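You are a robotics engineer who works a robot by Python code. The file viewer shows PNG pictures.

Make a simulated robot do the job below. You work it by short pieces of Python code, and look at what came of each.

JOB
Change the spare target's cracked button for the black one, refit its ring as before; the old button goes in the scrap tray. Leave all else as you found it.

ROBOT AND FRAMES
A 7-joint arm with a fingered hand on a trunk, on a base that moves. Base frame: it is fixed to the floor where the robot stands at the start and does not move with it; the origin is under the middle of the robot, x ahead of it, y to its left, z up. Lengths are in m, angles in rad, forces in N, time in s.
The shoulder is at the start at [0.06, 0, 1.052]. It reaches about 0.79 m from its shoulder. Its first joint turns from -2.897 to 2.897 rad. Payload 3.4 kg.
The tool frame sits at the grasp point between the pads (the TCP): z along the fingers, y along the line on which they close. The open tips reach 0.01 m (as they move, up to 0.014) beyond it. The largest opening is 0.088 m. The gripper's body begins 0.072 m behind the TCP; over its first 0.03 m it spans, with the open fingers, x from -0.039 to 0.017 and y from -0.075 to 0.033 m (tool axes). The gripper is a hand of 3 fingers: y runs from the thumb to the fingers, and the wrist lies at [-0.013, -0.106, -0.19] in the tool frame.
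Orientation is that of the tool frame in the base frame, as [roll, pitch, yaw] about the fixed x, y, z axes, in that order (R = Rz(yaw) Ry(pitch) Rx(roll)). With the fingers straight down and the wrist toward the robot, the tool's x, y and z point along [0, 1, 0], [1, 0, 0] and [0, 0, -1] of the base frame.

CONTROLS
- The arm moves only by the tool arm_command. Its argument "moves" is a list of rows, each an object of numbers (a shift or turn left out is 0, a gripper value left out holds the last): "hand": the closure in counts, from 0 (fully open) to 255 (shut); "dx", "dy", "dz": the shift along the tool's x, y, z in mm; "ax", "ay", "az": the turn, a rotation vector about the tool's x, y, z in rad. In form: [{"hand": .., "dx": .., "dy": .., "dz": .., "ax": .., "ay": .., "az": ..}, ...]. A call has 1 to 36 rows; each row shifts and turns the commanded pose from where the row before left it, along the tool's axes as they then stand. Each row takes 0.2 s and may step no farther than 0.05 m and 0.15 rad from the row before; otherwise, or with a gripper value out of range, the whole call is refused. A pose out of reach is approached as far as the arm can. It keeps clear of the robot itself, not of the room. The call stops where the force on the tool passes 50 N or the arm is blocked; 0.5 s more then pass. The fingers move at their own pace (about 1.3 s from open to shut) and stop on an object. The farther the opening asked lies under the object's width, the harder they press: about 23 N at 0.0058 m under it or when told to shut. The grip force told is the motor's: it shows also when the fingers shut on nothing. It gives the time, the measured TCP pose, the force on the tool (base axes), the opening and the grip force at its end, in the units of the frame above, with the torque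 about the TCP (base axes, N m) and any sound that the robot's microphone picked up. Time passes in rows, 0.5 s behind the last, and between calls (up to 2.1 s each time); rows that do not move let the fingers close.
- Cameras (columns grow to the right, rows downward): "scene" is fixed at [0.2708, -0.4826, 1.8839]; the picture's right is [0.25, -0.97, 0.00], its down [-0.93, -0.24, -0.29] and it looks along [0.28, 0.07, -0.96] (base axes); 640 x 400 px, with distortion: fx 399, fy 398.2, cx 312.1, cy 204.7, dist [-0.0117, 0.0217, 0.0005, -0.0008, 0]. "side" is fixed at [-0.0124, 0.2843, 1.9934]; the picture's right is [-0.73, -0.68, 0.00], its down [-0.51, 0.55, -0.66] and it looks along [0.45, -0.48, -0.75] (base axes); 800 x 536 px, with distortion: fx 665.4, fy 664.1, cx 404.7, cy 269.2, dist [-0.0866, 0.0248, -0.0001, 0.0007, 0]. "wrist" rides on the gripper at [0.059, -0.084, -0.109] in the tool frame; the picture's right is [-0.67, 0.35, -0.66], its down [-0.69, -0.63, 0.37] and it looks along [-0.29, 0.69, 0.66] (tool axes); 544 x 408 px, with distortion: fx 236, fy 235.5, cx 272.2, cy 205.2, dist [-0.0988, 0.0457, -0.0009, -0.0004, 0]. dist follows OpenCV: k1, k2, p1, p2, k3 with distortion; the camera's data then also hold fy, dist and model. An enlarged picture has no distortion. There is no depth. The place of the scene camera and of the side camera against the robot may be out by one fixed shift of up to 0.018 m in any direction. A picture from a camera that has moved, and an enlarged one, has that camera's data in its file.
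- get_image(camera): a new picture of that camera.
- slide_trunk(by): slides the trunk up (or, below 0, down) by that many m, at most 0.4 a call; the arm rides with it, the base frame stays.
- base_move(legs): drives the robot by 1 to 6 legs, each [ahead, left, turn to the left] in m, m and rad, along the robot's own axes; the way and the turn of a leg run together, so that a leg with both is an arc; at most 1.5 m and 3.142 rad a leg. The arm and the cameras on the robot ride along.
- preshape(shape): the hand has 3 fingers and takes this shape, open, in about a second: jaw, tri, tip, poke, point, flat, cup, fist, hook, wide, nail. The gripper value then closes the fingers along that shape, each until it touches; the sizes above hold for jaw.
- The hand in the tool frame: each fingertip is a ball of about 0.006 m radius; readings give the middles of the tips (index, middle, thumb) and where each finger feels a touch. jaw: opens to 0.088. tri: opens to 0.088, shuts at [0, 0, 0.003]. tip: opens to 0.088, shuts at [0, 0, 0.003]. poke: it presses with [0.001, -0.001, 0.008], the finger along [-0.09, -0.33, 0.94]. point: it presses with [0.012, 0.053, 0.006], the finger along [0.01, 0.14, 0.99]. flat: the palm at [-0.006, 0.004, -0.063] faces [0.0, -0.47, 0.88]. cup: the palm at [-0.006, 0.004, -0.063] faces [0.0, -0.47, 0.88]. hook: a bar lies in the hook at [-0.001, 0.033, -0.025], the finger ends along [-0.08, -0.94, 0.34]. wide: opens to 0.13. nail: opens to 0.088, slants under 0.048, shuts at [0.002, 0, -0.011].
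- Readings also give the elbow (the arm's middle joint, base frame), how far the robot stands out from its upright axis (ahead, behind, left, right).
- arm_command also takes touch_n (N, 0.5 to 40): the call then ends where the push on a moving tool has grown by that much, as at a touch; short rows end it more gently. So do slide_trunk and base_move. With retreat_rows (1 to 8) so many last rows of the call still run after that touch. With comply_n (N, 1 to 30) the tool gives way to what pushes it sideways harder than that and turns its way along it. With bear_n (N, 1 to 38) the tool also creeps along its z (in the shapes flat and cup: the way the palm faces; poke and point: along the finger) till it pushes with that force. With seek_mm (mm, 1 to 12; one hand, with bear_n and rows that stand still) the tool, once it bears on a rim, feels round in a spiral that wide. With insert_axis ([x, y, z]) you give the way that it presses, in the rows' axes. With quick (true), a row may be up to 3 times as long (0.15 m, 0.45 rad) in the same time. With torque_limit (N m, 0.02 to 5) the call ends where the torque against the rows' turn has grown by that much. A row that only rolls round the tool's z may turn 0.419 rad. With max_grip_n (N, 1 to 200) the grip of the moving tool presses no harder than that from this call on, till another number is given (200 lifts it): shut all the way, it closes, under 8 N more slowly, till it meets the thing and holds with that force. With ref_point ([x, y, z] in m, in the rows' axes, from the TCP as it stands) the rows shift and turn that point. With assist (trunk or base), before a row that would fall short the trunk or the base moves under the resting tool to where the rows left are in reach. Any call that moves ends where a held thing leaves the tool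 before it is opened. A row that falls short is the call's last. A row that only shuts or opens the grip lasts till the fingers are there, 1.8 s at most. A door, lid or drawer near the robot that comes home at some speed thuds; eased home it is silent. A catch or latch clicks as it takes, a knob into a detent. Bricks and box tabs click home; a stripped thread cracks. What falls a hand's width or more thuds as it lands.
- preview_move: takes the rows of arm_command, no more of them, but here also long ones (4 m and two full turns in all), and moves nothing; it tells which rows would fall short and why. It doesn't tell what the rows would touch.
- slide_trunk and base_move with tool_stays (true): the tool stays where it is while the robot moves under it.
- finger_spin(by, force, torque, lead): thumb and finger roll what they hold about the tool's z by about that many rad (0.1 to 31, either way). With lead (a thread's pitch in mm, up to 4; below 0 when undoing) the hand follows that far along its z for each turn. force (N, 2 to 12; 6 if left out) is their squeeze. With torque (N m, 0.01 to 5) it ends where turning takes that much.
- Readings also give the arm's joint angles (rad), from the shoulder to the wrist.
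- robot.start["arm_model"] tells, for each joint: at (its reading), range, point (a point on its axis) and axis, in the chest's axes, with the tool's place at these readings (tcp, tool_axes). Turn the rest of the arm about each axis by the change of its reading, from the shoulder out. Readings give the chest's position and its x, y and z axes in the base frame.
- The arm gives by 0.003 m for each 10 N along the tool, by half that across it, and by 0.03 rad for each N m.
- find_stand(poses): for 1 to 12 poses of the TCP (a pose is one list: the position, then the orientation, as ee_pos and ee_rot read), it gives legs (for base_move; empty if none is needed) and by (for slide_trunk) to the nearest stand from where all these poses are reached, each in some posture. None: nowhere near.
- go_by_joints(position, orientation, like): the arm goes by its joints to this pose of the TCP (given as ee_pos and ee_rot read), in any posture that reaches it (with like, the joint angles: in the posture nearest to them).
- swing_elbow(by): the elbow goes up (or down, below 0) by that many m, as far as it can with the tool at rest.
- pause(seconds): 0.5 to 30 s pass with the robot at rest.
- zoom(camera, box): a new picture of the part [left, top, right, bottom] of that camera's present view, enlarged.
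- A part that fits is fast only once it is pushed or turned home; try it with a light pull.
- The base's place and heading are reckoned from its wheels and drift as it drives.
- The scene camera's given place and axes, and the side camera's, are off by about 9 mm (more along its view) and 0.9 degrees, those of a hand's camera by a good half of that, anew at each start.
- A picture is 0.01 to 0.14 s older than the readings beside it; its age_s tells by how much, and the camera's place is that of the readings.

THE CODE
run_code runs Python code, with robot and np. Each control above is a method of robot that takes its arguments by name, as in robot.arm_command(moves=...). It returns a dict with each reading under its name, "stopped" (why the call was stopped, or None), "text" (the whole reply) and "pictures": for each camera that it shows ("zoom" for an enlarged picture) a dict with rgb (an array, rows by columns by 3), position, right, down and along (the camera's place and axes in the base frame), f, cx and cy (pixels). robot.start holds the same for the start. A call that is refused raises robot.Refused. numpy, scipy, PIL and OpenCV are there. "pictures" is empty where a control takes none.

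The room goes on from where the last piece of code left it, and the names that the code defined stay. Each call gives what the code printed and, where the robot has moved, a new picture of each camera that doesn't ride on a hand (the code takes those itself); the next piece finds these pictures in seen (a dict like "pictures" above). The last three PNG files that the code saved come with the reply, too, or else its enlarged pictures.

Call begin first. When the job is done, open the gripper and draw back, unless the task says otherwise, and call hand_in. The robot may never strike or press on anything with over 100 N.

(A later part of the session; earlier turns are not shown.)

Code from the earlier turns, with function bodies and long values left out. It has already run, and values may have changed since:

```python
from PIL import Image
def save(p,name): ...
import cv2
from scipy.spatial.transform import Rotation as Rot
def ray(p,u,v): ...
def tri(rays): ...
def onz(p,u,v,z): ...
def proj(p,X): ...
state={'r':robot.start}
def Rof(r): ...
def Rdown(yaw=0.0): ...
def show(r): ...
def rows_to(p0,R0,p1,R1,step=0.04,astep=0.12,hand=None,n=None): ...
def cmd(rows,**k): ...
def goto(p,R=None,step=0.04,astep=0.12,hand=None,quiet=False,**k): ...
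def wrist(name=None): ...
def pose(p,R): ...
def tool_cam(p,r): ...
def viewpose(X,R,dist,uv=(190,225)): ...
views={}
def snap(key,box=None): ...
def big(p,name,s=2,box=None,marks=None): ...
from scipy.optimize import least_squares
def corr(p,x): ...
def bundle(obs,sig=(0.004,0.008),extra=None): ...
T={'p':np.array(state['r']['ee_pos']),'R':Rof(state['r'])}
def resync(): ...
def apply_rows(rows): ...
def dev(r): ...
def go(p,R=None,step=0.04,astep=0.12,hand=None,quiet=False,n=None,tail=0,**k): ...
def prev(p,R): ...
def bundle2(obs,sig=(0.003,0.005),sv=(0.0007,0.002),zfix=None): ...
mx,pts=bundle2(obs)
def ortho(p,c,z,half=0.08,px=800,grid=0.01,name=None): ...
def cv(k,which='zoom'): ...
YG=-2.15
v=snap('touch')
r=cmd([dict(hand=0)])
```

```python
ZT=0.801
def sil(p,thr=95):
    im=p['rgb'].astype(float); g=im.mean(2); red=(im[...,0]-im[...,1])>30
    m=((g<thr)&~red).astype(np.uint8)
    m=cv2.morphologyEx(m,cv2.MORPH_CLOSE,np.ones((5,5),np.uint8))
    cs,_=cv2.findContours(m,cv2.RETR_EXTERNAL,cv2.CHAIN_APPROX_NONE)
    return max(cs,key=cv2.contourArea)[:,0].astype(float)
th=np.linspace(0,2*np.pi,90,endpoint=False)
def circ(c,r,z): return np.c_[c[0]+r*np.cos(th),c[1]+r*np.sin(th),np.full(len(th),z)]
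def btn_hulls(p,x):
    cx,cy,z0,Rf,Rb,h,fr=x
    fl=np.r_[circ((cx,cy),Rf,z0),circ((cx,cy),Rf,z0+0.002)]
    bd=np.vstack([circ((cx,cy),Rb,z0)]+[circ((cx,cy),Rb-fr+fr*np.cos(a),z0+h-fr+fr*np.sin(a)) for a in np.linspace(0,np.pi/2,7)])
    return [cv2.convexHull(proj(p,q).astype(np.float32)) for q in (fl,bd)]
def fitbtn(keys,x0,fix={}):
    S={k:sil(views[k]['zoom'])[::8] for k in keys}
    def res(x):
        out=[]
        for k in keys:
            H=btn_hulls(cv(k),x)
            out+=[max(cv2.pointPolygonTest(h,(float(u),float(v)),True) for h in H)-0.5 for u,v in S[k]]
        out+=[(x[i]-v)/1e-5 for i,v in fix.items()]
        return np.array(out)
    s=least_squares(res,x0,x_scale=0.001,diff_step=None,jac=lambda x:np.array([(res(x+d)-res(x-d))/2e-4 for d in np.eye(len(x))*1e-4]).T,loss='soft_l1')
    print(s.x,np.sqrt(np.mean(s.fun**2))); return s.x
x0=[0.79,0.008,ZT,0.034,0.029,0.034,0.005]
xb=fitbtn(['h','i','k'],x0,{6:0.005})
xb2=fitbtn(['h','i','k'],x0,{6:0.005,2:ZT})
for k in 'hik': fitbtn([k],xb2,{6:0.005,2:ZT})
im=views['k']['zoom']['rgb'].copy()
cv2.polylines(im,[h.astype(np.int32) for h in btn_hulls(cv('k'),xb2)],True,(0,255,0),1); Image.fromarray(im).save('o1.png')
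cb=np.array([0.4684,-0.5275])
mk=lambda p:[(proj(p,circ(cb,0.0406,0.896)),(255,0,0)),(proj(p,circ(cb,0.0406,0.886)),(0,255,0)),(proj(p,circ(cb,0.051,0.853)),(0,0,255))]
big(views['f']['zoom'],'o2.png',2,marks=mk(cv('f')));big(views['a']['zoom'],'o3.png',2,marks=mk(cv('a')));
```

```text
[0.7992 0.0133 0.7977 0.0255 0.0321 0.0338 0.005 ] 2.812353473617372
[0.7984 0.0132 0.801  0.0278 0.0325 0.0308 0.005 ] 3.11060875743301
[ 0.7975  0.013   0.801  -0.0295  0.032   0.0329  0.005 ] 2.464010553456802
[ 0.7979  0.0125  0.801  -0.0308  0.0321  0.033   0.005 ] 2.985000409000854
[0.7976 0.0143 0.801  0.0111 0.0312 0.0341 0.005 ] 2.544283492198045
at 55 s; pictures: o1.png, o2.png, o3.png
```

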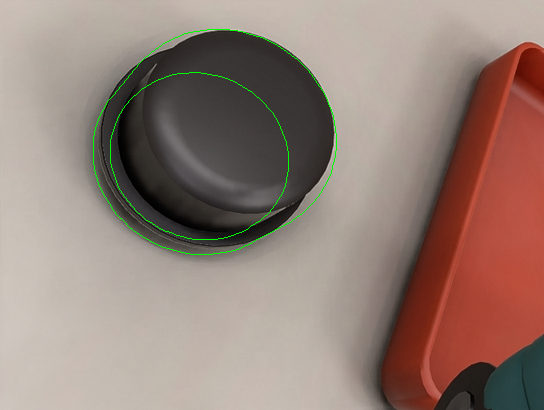

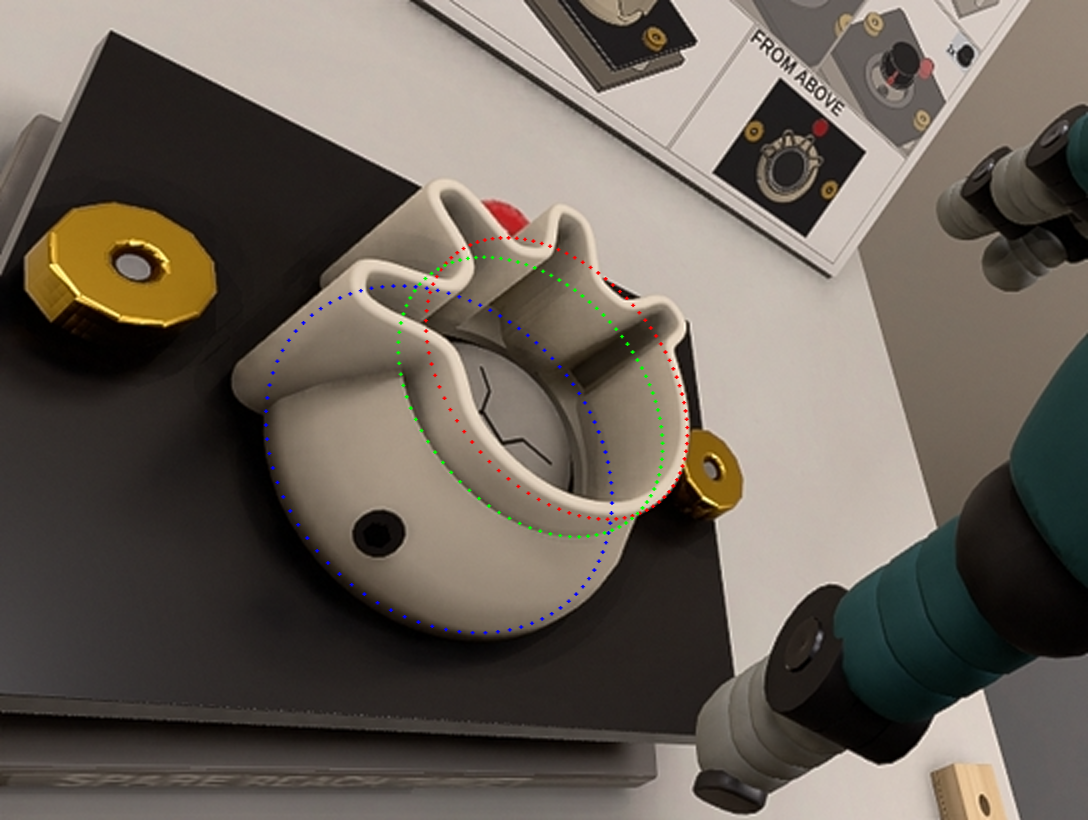

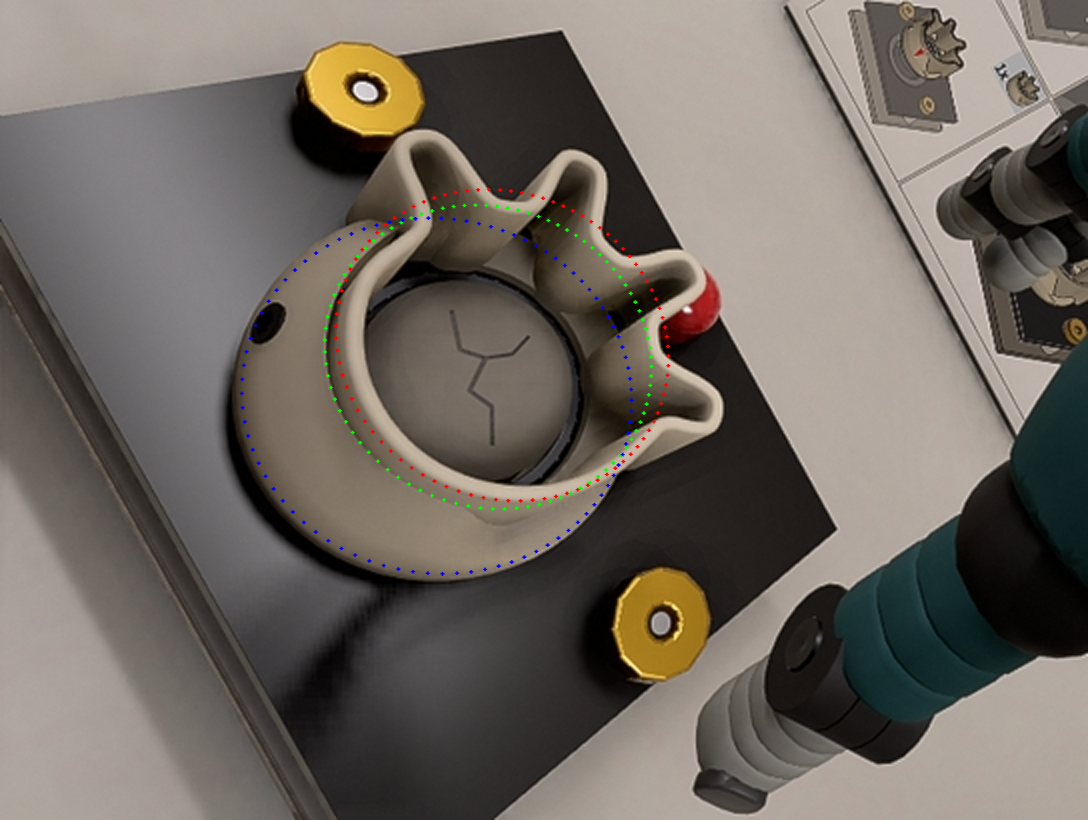

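```python
r=robot.zoom(camera='scene',box=[0,80,150,220]); save(r['pictures']['zoom'],'z1.png')
r=robot.zoom(camera='scene',box=[0,0,140,90]); save(r['pictures']['zoom'],'z2.png')
big(views['f']['zoom'],'z3.png',8,box=[140,225,250,305]);
```

```text
at 58 s; pictures: z1.png, z2.png, z3.png
```

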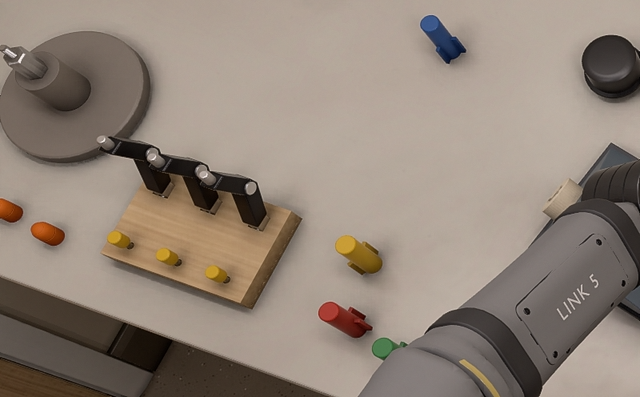

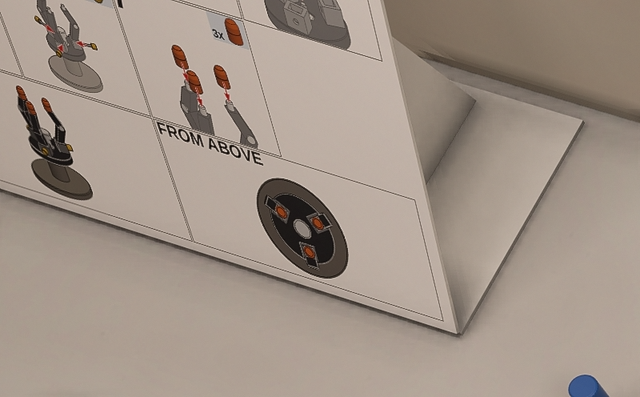

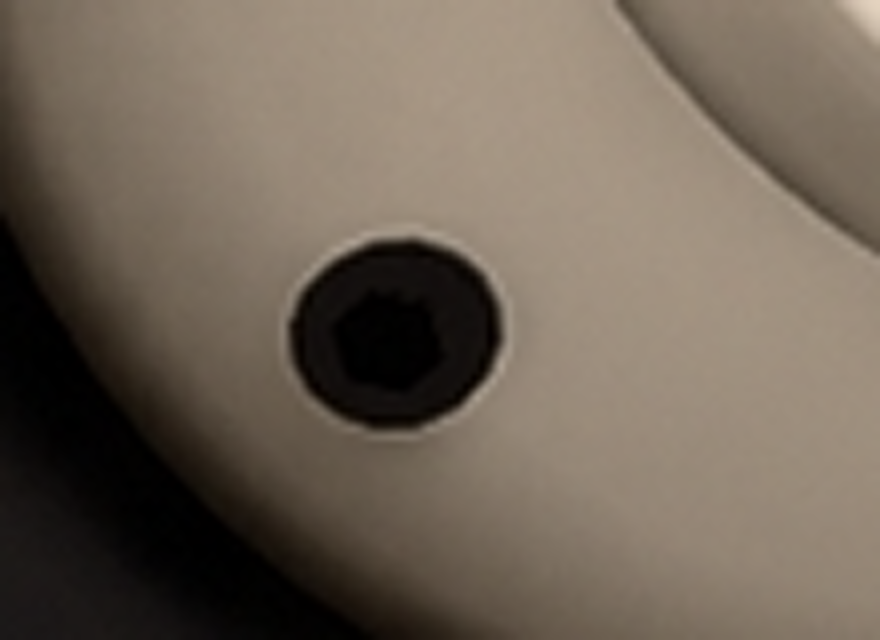

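```python
def drawgrip(p,c,z,P,yaw,w,name,half=0.07,px=840):
    im=ortho(p,c,z,half,px)
    s=2*half/px; R=Rdown(yaw)
    for ww,col in [(w,(255,0,0)),(0.088,(0,160,0))]:
        for t in [(0.005,ww/2+0.006),(-0.0085,ww/2+0.006),(0,-ww/2-0.006)]:
            X=np.array(P[:2])+(R@np.array([t[0],t[1],0]))[:2]
            cv2.circle(im,(int(px/2-(X[1]-c[1])/s),int(px/2-(X[0]-c[0])/s)),int(0.006/s),col,1,cv2.LINE_AA)
    Image.fromarray(im).save(name)
YG=-2.12
G=np.array([0.4675,-0.5290])
drawgrip(cv('e'),cb,0.896,G,YG,0.079,'o1.png')
drawgrip(cv('d'),cb,0.896,G,YG,0.079,'o2.png')
drawgrip(cv('g'),cb,0.896,G,YG,0.079,'o3.png')
```

```text
at 58 s; pictures: o1.png, o2.png, o3.png
```

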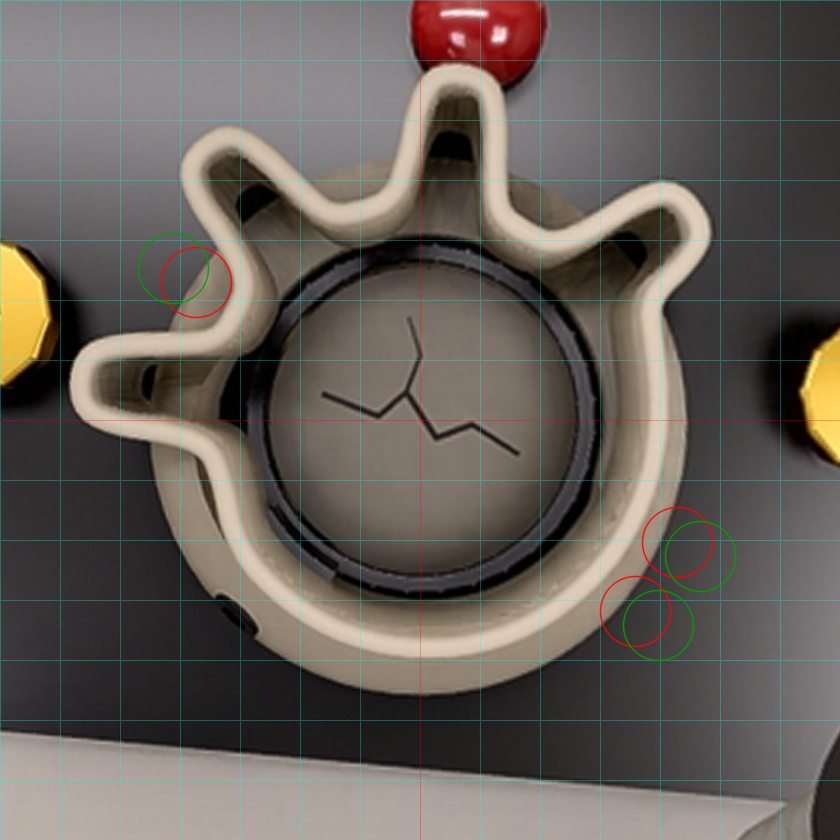

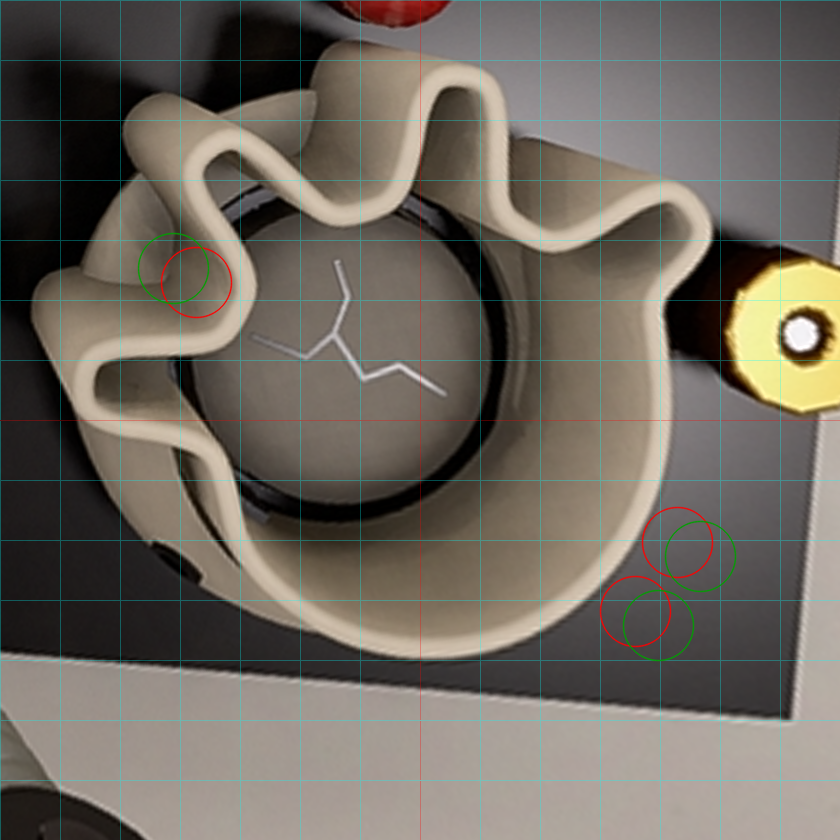

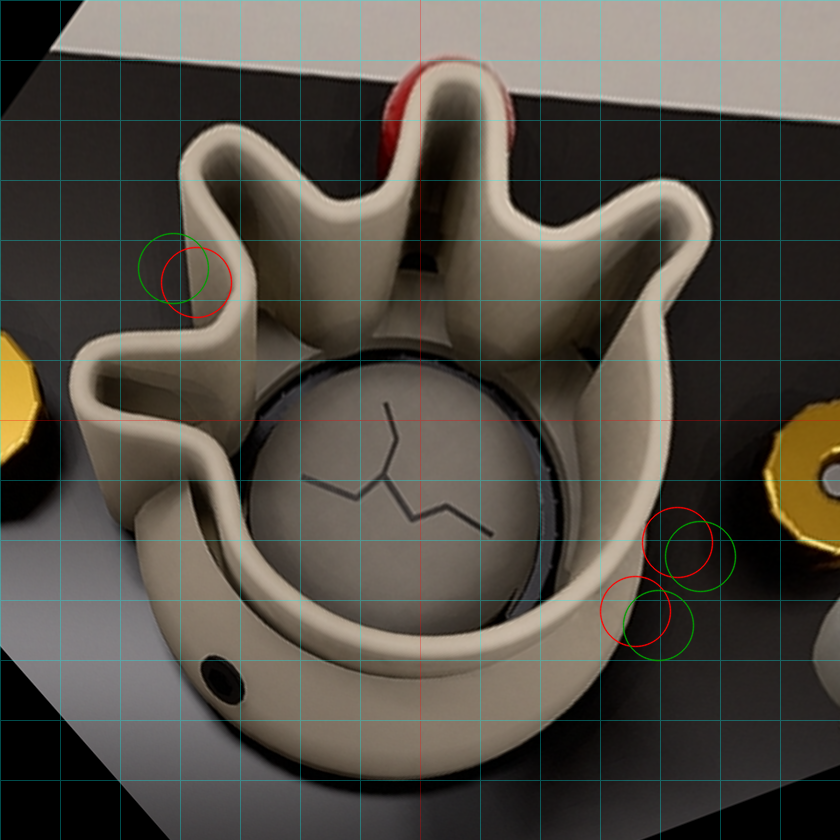

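```python
def blend(r,g=0.4):
    dp,dr=dev(r); T['p']=T['p']+g*dp/1000; T['R']=Rot.from_rotvec(g*dr).as_matrix()@T['R']
def gof(p,R=None,**k):
    r=go(p,R,**k); blend(r); return r
YG=-2.09; G=np.array([0.4672,-0.5287]); RG=Rdown(YG)
r=gof([0.475,-0.42,0.975],RG,hand=0)
r=gof([G[0],G[1],0.97],RG)
r=gof([G[0],G[1],0.94],RG,step=0.015)
r=gof([G[0],G[1],0.915],RG,step=0.01)
v=snap('n',[150,130,400,345]); save(v['zoom'],'z1.png')
print(r['fingertips'])
def tips_world(r): return np.array(r['ee_pos'])+np.array(r['fingertips'])@Rof(r).T
q=cv('n'); tw=tips_world(r); print(tw)
dn=np.vstack([tw-[0,0,d] for d in np.linspace(0,0.027,4)])
big(v['zoom'],'z1.png',2,marks=[(proj(q,dn),(255,0,0)),(proj(q,np.array([pts[n] for n in ['t1','t2','t3','t4','j','nutR']])),(0,255,0))]);
```

```text
pos [ 0.4758 -0.4209  0.9747] rot [ 3.14   0.001 -0.513] F [-0.2, 0.2, 0.0] T [0.01, -0.03, -0.01] w 0.0804 ff 0.1 stop None
   dev [ 0.8 -0.9 -0.3] [-0.001  0.002  0.006]
pos [ 0.4661 -0.5283  0.9708] rot [-3.141  0.003 -0.513] F [0.1, -0.3, -0.3] T [0.01, 0.0, 0.02] w 0.0804 ff 0.0 stop None
   dev [-1.1  0.4  0.8] [0.002 0.002 0.006]
pos [ 0.467  -0.527   0.9392] rot [ 3.14   0.001 -0.524] F [0.4, 0.1, 0.2] T [-0.02, 0.0, -0.03] w 0.0804 ff 0.0 stop None
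   dev [-0.2  1.7 -0.8] [-0.001  0.002 -0.005]
pos [ 0.4695 -0.5288  0.9153] rot [ 3.14   0.001 -0.523] F [-1.2, -0.6, 0.0] T [-0.04, -0.02, -0.03] w 0.0804 ff 0.0 stop None
   dev [ 2.3 -0.1  0.3] [-0.001  0.002 -0.004]
[[0.0062, 0.0491, 0.002], [-0.0102, 0.0496, 0.0032], [0.0002, -0.0503, 0.0012]]
[[ 0.4503 -0.5744  0.9134]
 [ 0.4359 -0.5667  0.9122]
 [ 0.4948 -0.4853  0.914 ]]
at 67 s; pictures: scene, side, z1.png
```

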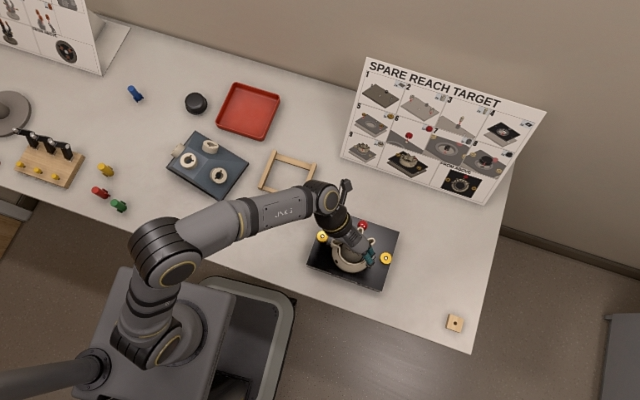

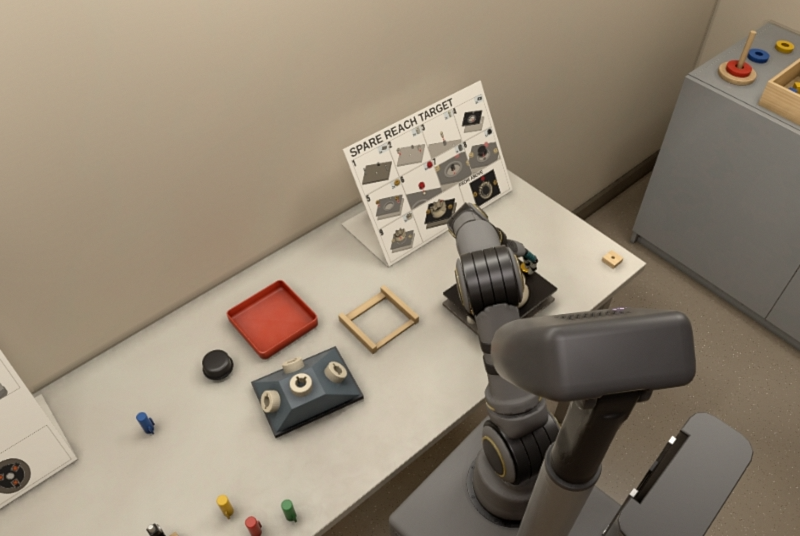

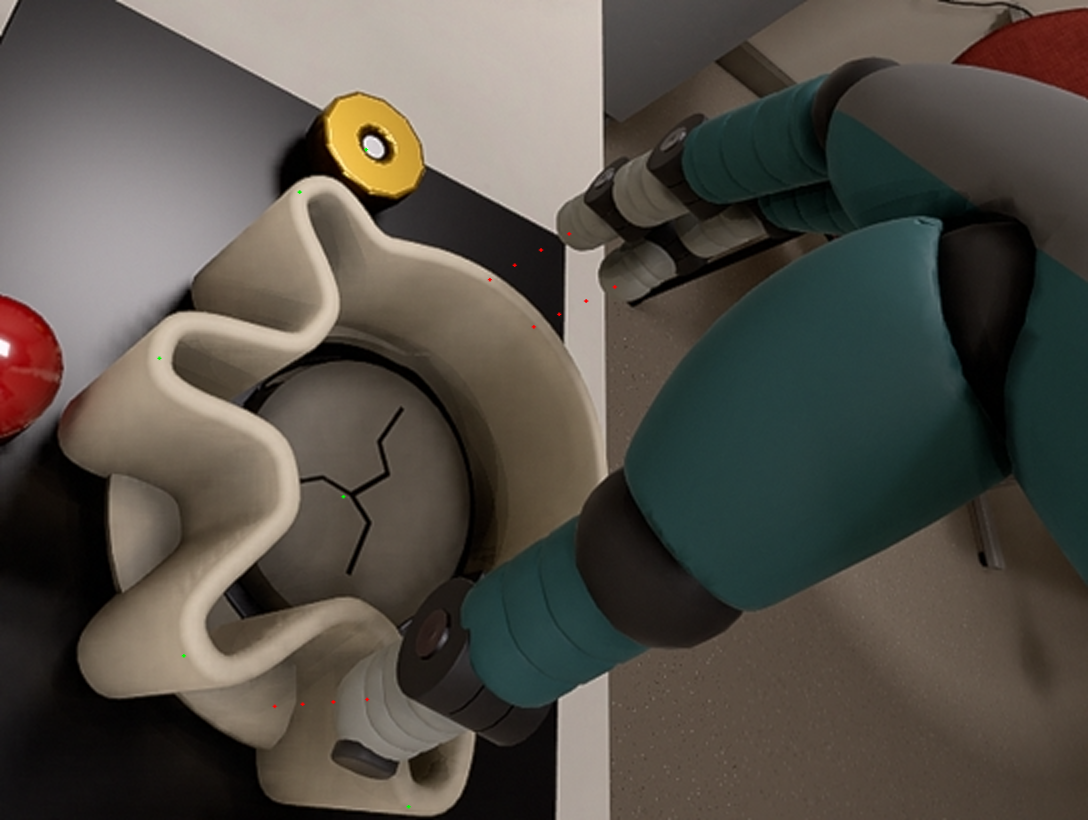

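```python
r=gof([G[0],G[1],0.95],RG,step=0.02)
r=robot.preshape(shape='jaw'); state['r']=r; show(r); print(r['fingertips'])
r=cmd([dict(hand=40)]*2); show(r); print(r['fingertips'])
r=cmd([dict(hand=0)]*3); show(r); print(r['fingertips'])
v=snap('n2',[150,130,400,345]); big(v['zoom'],'z1.png',2);
```

```text
pos [ 0.4684 -0.5282  0.9508] rot [ 3.14  -0.002 -0.516] F [-0.3, 0.1, -0.4] T [-0.03, 0.02, 0.01] w 0.0804 ff 0.1 stop None
   dev [1.2 0.5 0.8] [-0.002 -0.001  0.003]
pos [ 0.4683 -0.5281  0.9505] rot [ 3.14   0.    -0.515] F [-0.7, -0.4, -0.1] T [0.01, 0.0, 0.0] w 0.0804 ff 0.1 stop None
[[0.0062, 0.0491, 0.002], [-0.0102, 0.0496, 0.0032], [0.0002, -0.0503, 0.0012]]
pos [ 0.4684 -0.5281  0.9505] rot [ 3.14   0.    -0.515] F [0.2, 0.4, 0.7] T [-0.02, -0.06, -0.01] w 0.0731 ff 0.0 stop None
[[0.0057, 0.0392, 0.0044], [-0.0085, 0.0417, 0.0033], [0.0, -0.0387, 0.0044]]
pos [ 0.4684 -0.5281  0.9505] rot [ 3.14   0.    -0.515] F [-0.3, 0.7, -0.6] T [0.0, 0.01, 0.01] w 0.0825 ff 0.2 stop None
[[0.0053, 0.0491, 0.0017], [-0.0094, 0.0502, 0.0037], [-0.0001, -0.0504, 0.0008]]
at 74 s; pictures: scene, side, z1.png
```

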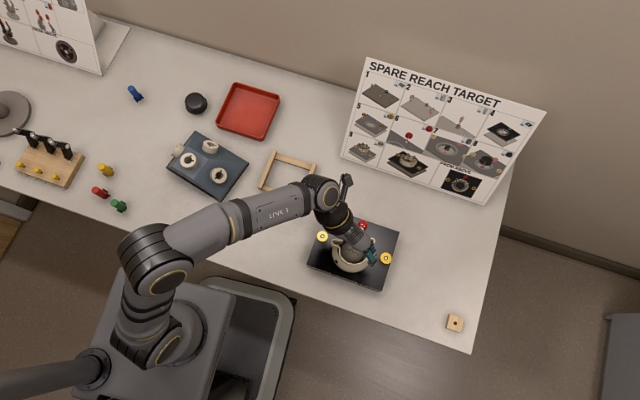

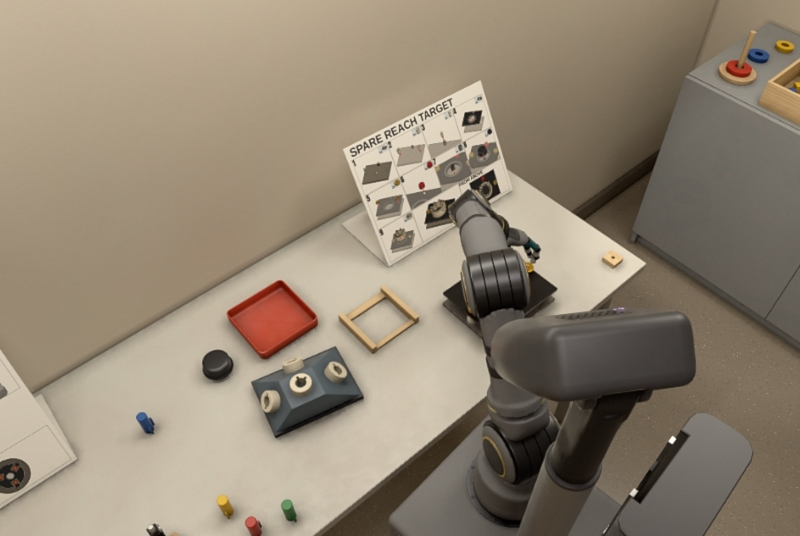

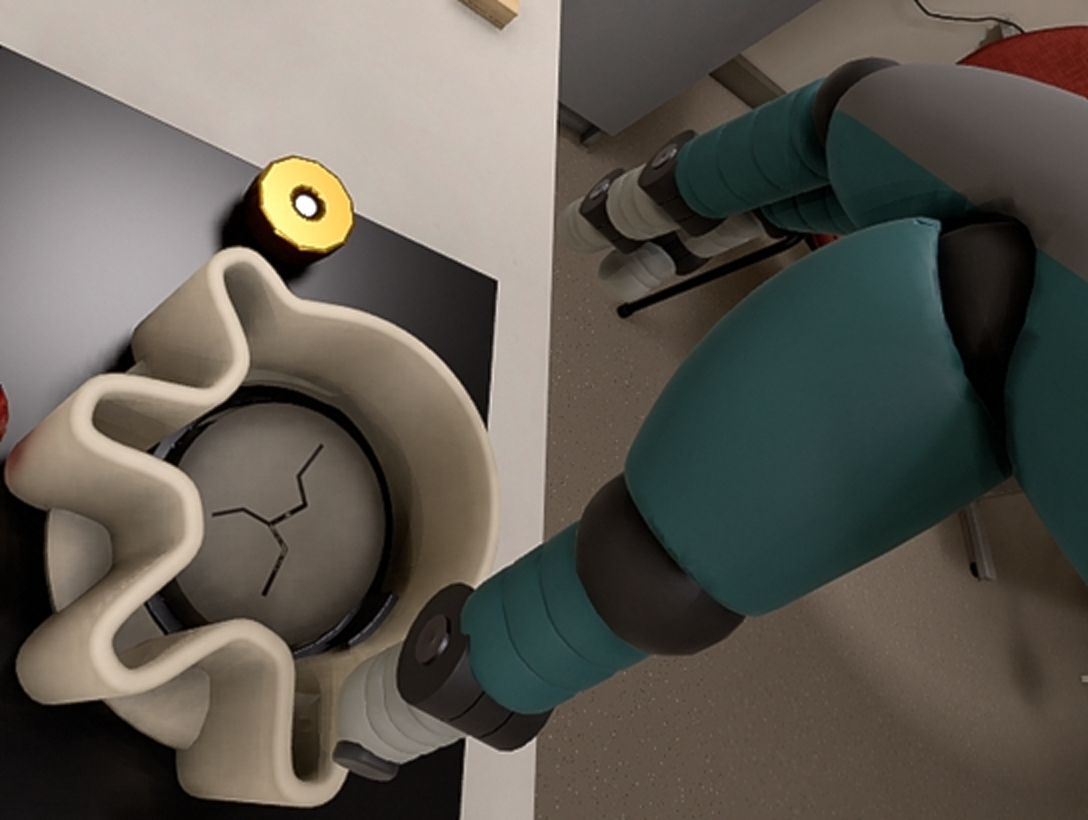

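```python
r=gof([G[0],G[1],0.912],RG,step=0.02)
r=go([G[0],G[1],0.888],RG,step=0.003,touch_n=3)
print(r['text'])
v=snap('p',[150,130,400,345]); big(v['zoom'],'z1.png',2);
```

```text
pos [ 0.4671 -0.5277  0.9127] rot [ 3.14   0.    -0.515] F [0.0, -0.7, -1.0] T [0.02, 0.01, 0.0] w 0.0824 ff 0.0 stop None
   dev [-0.1  1.   0.7] [-0.001  0.001  0.004]
pos [ 0.4668 -0.5289  0.8884] rot [ 3.14  -0.001 -0.522] F [0.2, 1.0, 2.2] T [0.03, -0.06, 0.05] w 0.0881 ff 0.0 stop None
   dev [-0.4 -0.2  0.4] [-0.002 -0.    -0.003]
clock: 76.8
ee_pos: [0.4668, -0.5289, 0.8884]
ee_rot: [3.14, -0.001, -0.522]
force: [0.2, 1.0, 2.2]
torque: [0.03, -0.06, 0.05]
grip_width: 0.0881
finger_force: 0.0
shape: jaw
fingertips: [[0.0051, 0.0496, 0.002], [-0.0094, 0.0502, 0.0037], [0.0002, -0.0517, 0.0011]]
touch: [-, -, [0.0005, -0.0443, -0.0082]]
joint angles: [0.379, 0.574, -0.361, 1.74, -0.609, 0.846, 1.827]
elbow: [0.3284, -0.2433, 1.2509]
joints allow a turn about the tool's z of: [1.92, -1.047]
trunk travel left (down, up): [-0.525, 0.065]
robot x, y, heading: [0.1217, -0.1685, 0.001]
stands out: [0.47, 0.261, 0.263, 0.415]
chest position: [0.1182, -0.1681, 1.0523]
chest axes: [[1.0, 0.0004, 0.0003], [-0.0003, 1.0, -0.0004], [-0.0003, 0.0004, 1.0]]
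at 77 s; pictures: scene, side, z1.png
```

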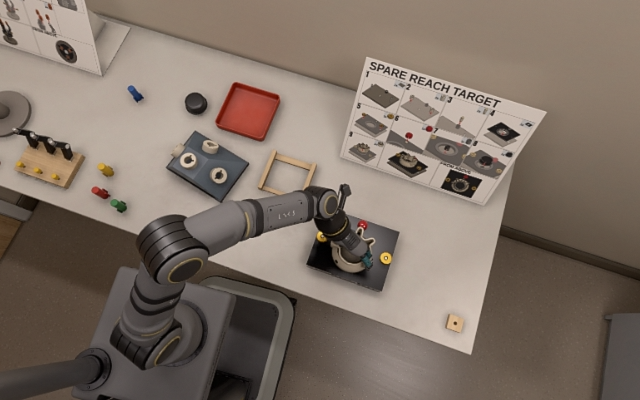

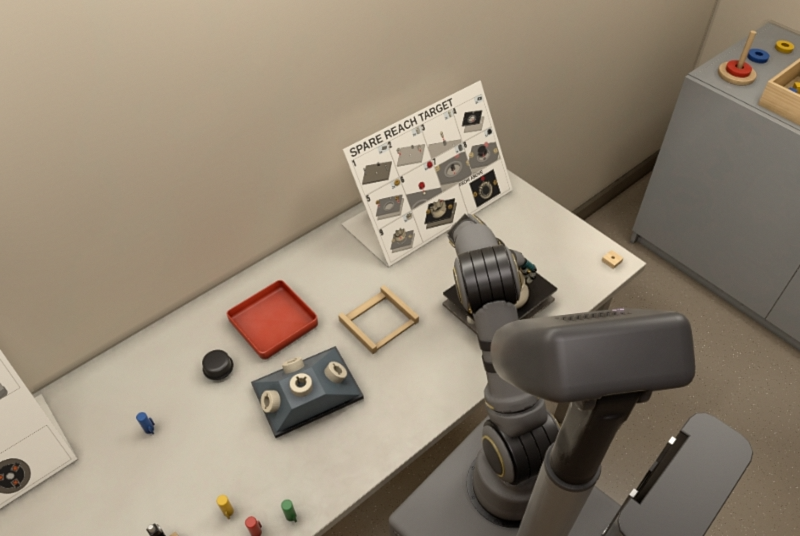

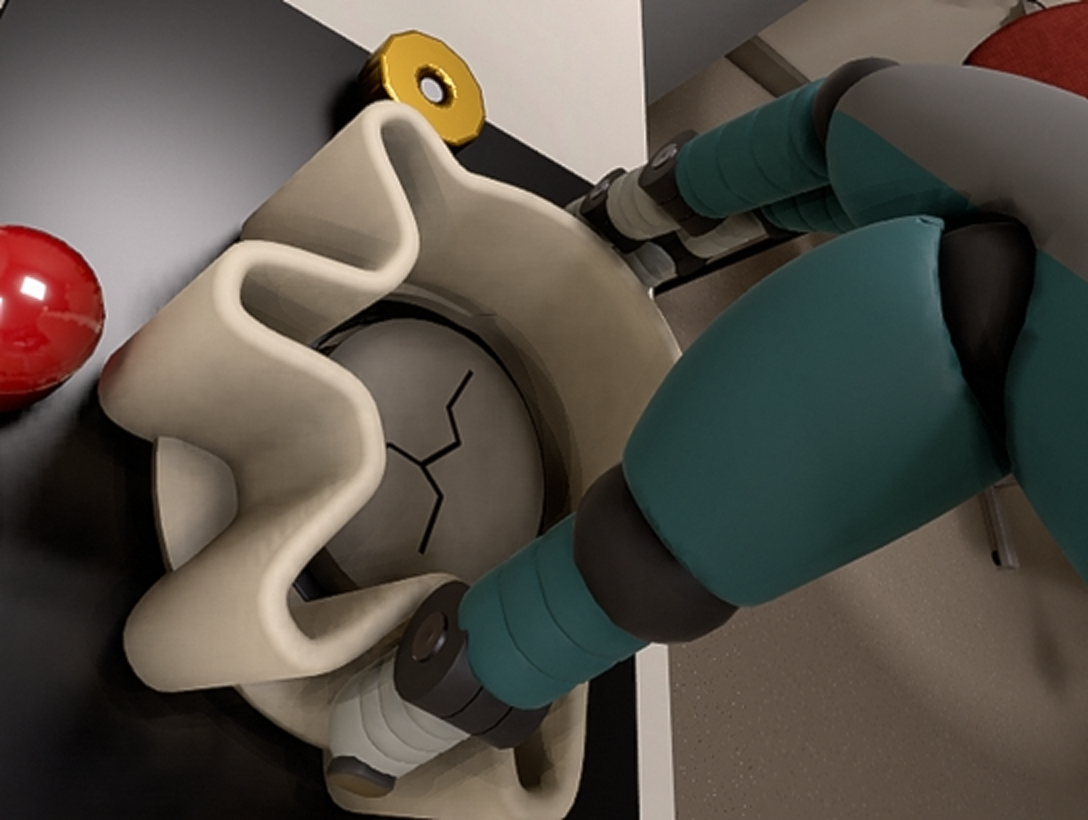

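```python
def txt(r,keys=('touch','fingertips','stopped','sound','heard')):
    for l in r['text'].split('\n'):
        if not l.startswith(('clock','ee_','force','torque','grip_width','finger_force','shape','joint','elbow','trunk','robot x','stands','chest')): print('   ',l)
G2=G+(RG@np.array([0,-0.0025,0]))[:2]
r=go([G2[0],G2[1],0.888],RG,n=2); txt(r)
r=cmd([dict(hand=255)]+[dict(dx=0)]*4,max_grip_n=10); show(r); txt(r)
v=snap('p2',[150,130,400,345]); big(v['zoom'],'z1.png',2);
```

```text
pos [ 0.4687 -0.5268  0.887 ] rot [ 3.138  0.001 -0.522] F [-0.6, -0.7, 0.1] T [-0.05, 0.02, 0.0] w 0.0787 ff 0.0 stop None
   dev [ 0.3 -0.3 -1. ] [-0.003  0.003 -0.003]
    fingertips: [[0.0045, 0.0518, 0.003], [-0.0094, 0.0502, 0.0037], [0.0001, -0.047, 0.0009]]
    touch: [[0.0057, 0.0404, -0.0081], -, [0.0007, -0.0421, -0.0043]]
pos [ 0.4692 -0.5276  0.8883] rot [ 3.138 -0.001 -0.522] F [0.9, 1.9, 4.9] T [-0.07, 0.0, 0.03] w 0.0809 ff 10.1 stop None
    mean force: [0.42, 1.42, 2.36]
    fingertips: [[0.0044, 0.0491, 0.0021], [-0.0099, 0.046, 0.0032], [-0.0003, -0.0469, 0.0023]]
    touch: [[0.0061, 0.0421, -0.0067], [-0.01, 0.0416, 0.0031], [0.0008, -0.0409, -0.0068]]
at 80 s; pictures: scene, side, z1.png
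```

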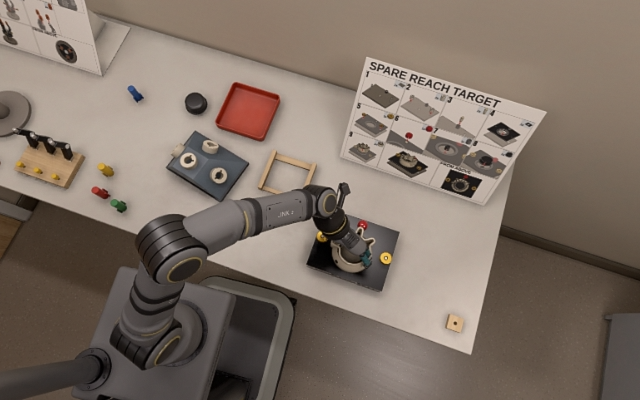

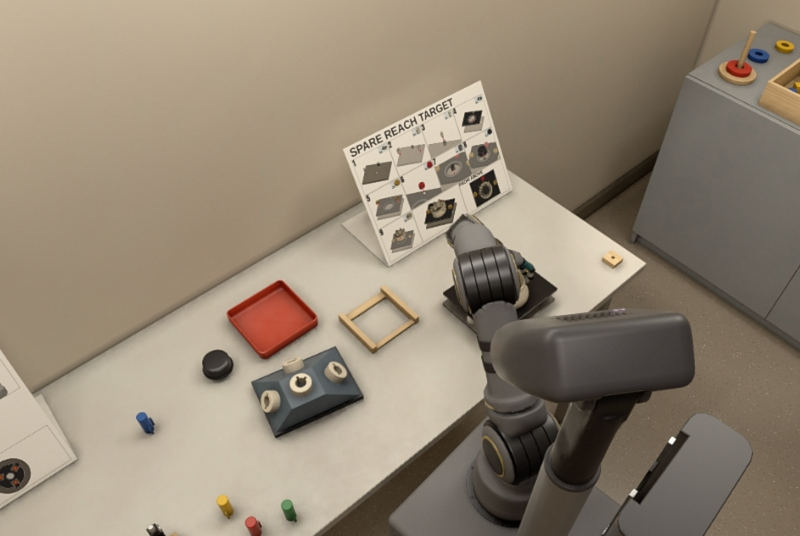

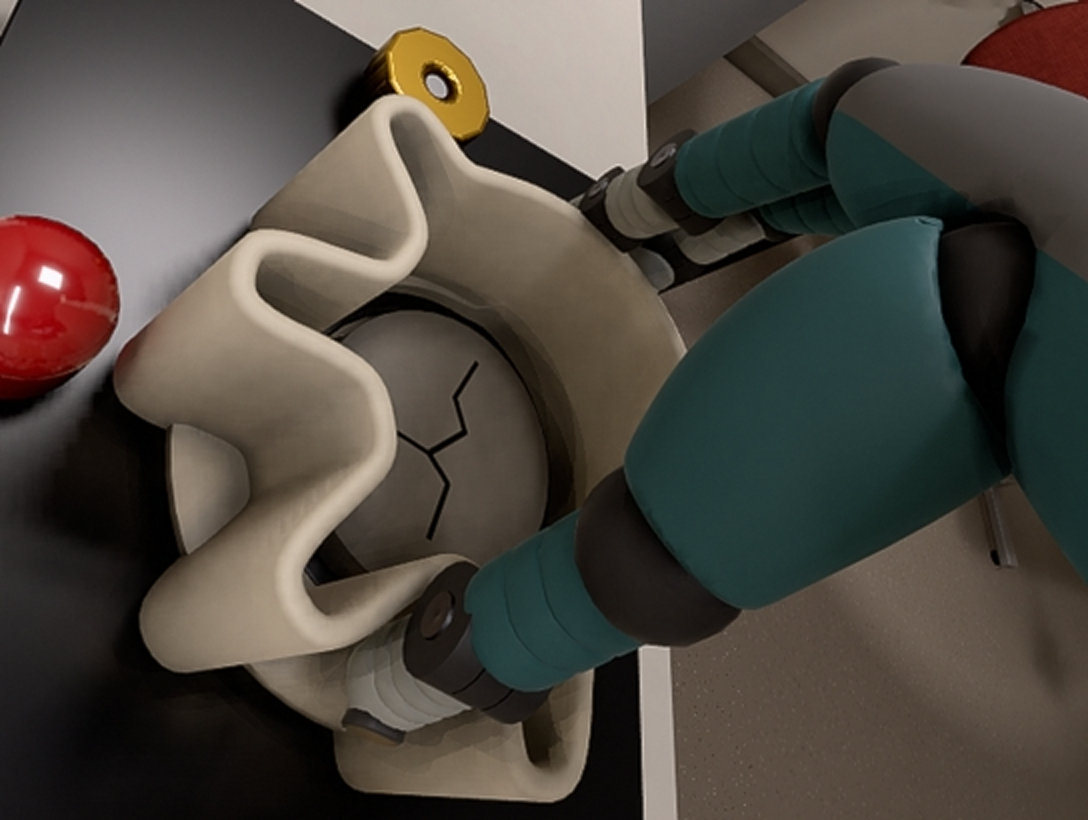

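```python
r=cmd([dict(hand=255)]+[dict(dx=0)]*3,max_grip_n=16); show(r); txt(r)
Pg=T['p'].copy(); 
for i in range(4):
    r=cmd([dict(dz=-0.75)]*2+[dict(dx=0)]*2,touch_n=10); apply_rows([dict(dz=-1.5)]); show(r); txt(r)
    if r['stopped'] or r['force'][2]<-6: break
v=snap('p3',[150,130,400,345]); big(v['zoom'],'z1.png',2);
```

```text
pos [ 0.4691 -0.528   0.8886] rot [ 3.135 -0.004 -0.522] F [1.2, 0.8, 4.3] T [-0.17, 0.06, 0.01] w 0.0792 ff 15.8 stop None
    mean force: [0.81, 1.71, 4.7]
    fingertips: [[0.0044, 0.0491, 0.0021], [-0.0094, 0.0454, 0.0029], [0.0004, -0.0458, 0.0021]]
    touch: [[0.0047, 0.0415, -0.0064], [-0.0081, 0.041, 0.0025], [0.0001, -0.041, -0.007]]
pos [ 0.4693 -0.5281  0.8887] rot [ 3.135 -0.004 -0.522] F [-0.1, 3.8, 3.5] T [-0.2, 0.05, 0.0] w 0.0792 ff 16.2 stop None
    mean force: [0.02, 2.22, 2.7]
    fingertips: [[0.0044, 0.0491, 0.0021], [-0.0094, 0.0454, 0.0029], [0.0004, -0.0458, 0.0021]]
    touch: [[0.0052, 0.0424, -0.0053], [-0.0091, 0.0409, 0.0032], [-0.0007, -0.0404, -0.0053]]
pos [ 0.4699 -0.5271  0.8908] rot [ 3.135 -0.002 -0.522] F [1.0, 0.5, -0.7] T [-0.17, 0.05, 0.06] w 0.0792 ff 15.9 stop None
    mean force: [0.62, 0.17, -1.45]
    fingertips: [[0.0044, 0.0491, 0.0021], [-0.0094, 0.0454, 0.0029], [0.0004, -0.0458, 0.0021]]
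    touch: [[0.0056, 0.0427, -0.0052], [-0.0082, 0.0413, 0.0027], [0.0009, -0.041, -0.0057]]
pos [ 0.4696 -0.5272  0.8915] rot [ 3.141 -0.001 -0.523] F [0.1, -0.9, -0.2] T [0.03, -0.02, -0.03] w 0.0792 ff 16.1 stop None
    mean force: [0.18, 0.75, -1.76]
    fingertips: [[0.0044, 0.0491, 0.0021], [-0.0094, 0.0454, 0.0029], [0.0004, -0.0458, 0.0021]]
    touch: [[0.0053, 0.0415, -0.0048], [-0.0093, 0.0408, 0.0031], [0.0008, -0.0404, -0.0055]]
    heard: pop
pos [ 0.47   -0.5281  0.8944] rot [ 3.141 -0.001 -0.522] F [-0.1, 0.8, -1.1] T [-0.01, 0.03, 0.04] w 0.0799 ff 16.3 stop None
    mean force: [0.19, 0.06, -0.72]
    fingertips: [[0.006, 0.0495, 0.002], [-0.0088, 0.0453, 0.0041], [-0.0008, -0.0459, 0.0024]]
    touch: [[0.0061, 0.0424, -0.0054], [-0.0075, 0.0412, 0.0038], [-0.0001, -0.0415, -0.007]]
at 85 s; pictures: scene, side, z1.png
```

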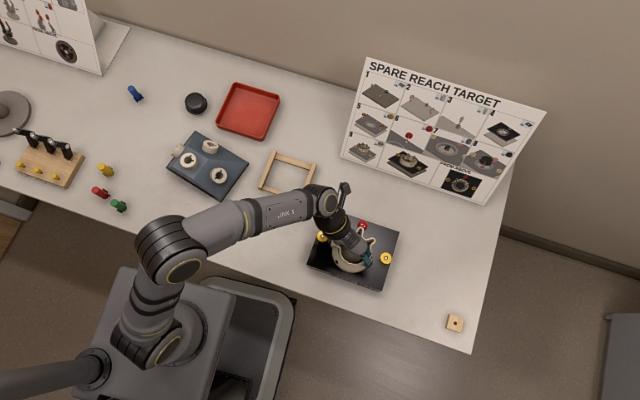

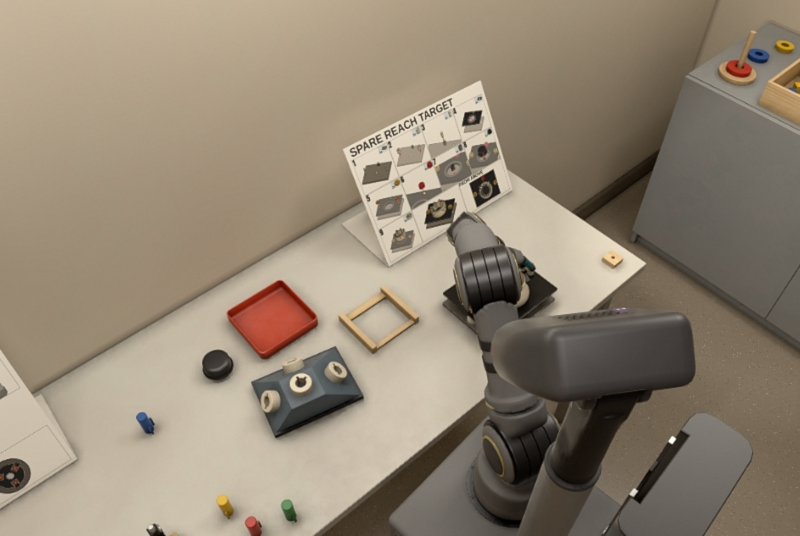

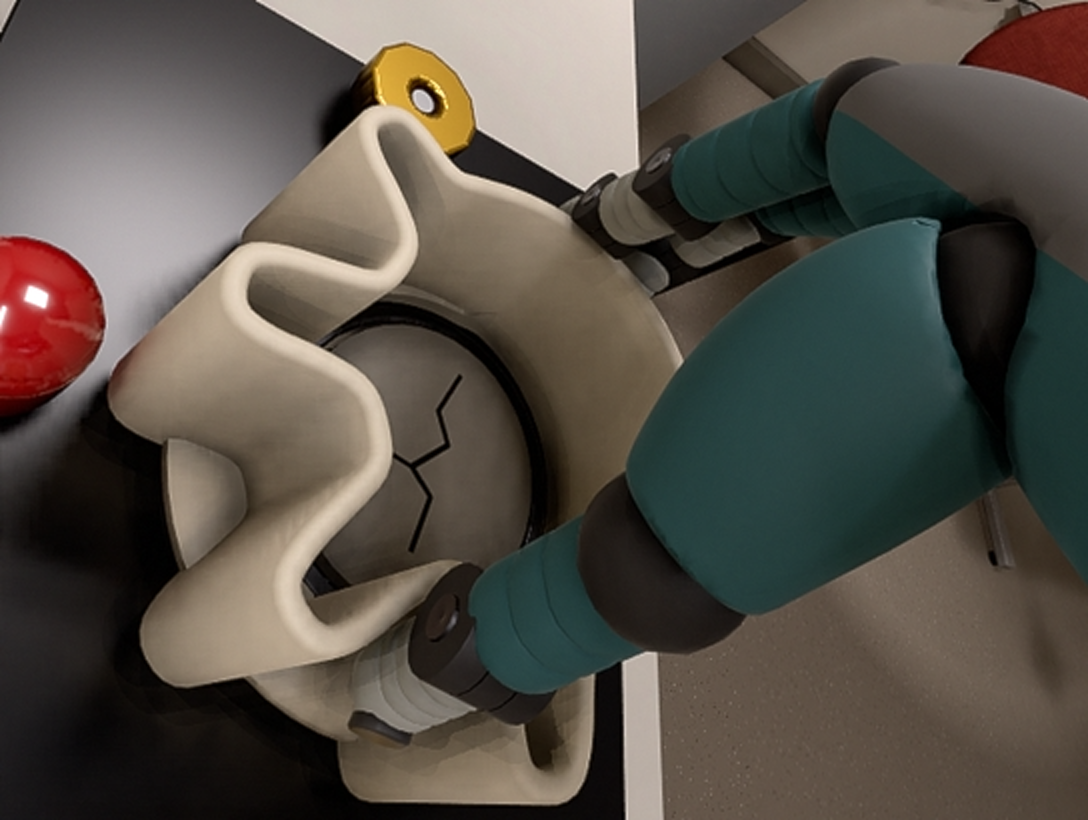

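```python
for i in range(3):
    r=go(T['p']+[0,0,0.008],step=0.002,tail=2,touch_n=5); txt(r)
    if r['stopped']: break
v=snap('p4',[150,130,400,345]); big(v['zoom'],'z1.png',2);
r=robot.zoom(camera='side',box=[435,240,565,350]); save(r['pictures']['zoom'],'z3.png')
```

```text
pos [ 0.4685 -0.528   0.9008] rot [ 3.141 -0.001 -0.522] F [-0.2, 0.5, -0.1] T [0.04, 0.01, 0.01] w 0.0798 ff 16.4 stop None
   dev [ 0.1 -1.5 -1.2] [-0.001 -0.001 -0.003]
    mean force: [-0.17, 0.03, -0.86]
    fingertips: [[0.006, 0.0495, 0.002], [-0.0101, 0.0455, 0.0034], [0.001, -0.0458, 0.0019]]
    touch: [[0.0062, 0.0417, -0.0049], [-0.009, 0.041, 0.004], [0.0013, -0.0408, -0.0056]]
pos [ 0.4679 -0.527   0.9094] rot [ 3.141 -0.001 -0.522] F [0.8, 0.9, -1.2] T [0.02, 0.0, 0.0] w 0.0798 ff 15.5 stop None
   dev [-0.5 -0.5 -0.6] [-0.001 -0.001 -0.003]
    mean force: [0.2, -0.02, -0.43]
    fingertips: [[0.006, 0.0495, 0.002], [-0.0101, 0.0455, 0.0034], [0.001, -0.0458, 0.0019]]
    touch: [[0.0061, 0.0426, -0.0052], [-0.0094, 0.0413, 0.0041], [0.0009, -0.0415, -0.0058]]
pos [ 0.4682 -0.5273  0.9179] rot [ 3.141  0.    -0.522] F [-0.1, -0.7, -0.2] T [-0.01, 0.0, 0.01] w 0.0798 ff 15.7 stop None
   dev [-0.2 -0.8 -0.1] [-0.001  0.    -0.003]
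    mean force: [-0.11, 0.19, -0.19]
    fingertips: [[0.0045, 0.0486, 0.0025], [-0.0092, 0.0452, 0.0043], [0.0002, -0.0459, 0.0022]]
    touch: [[0.005, 0.0417, -0.0045], [-0.0089, 0.041, 0.0036], [0.0012, -0.0411, -0.006]]
at 90 s; pictures: scene, side, z1.png, z3.png
```

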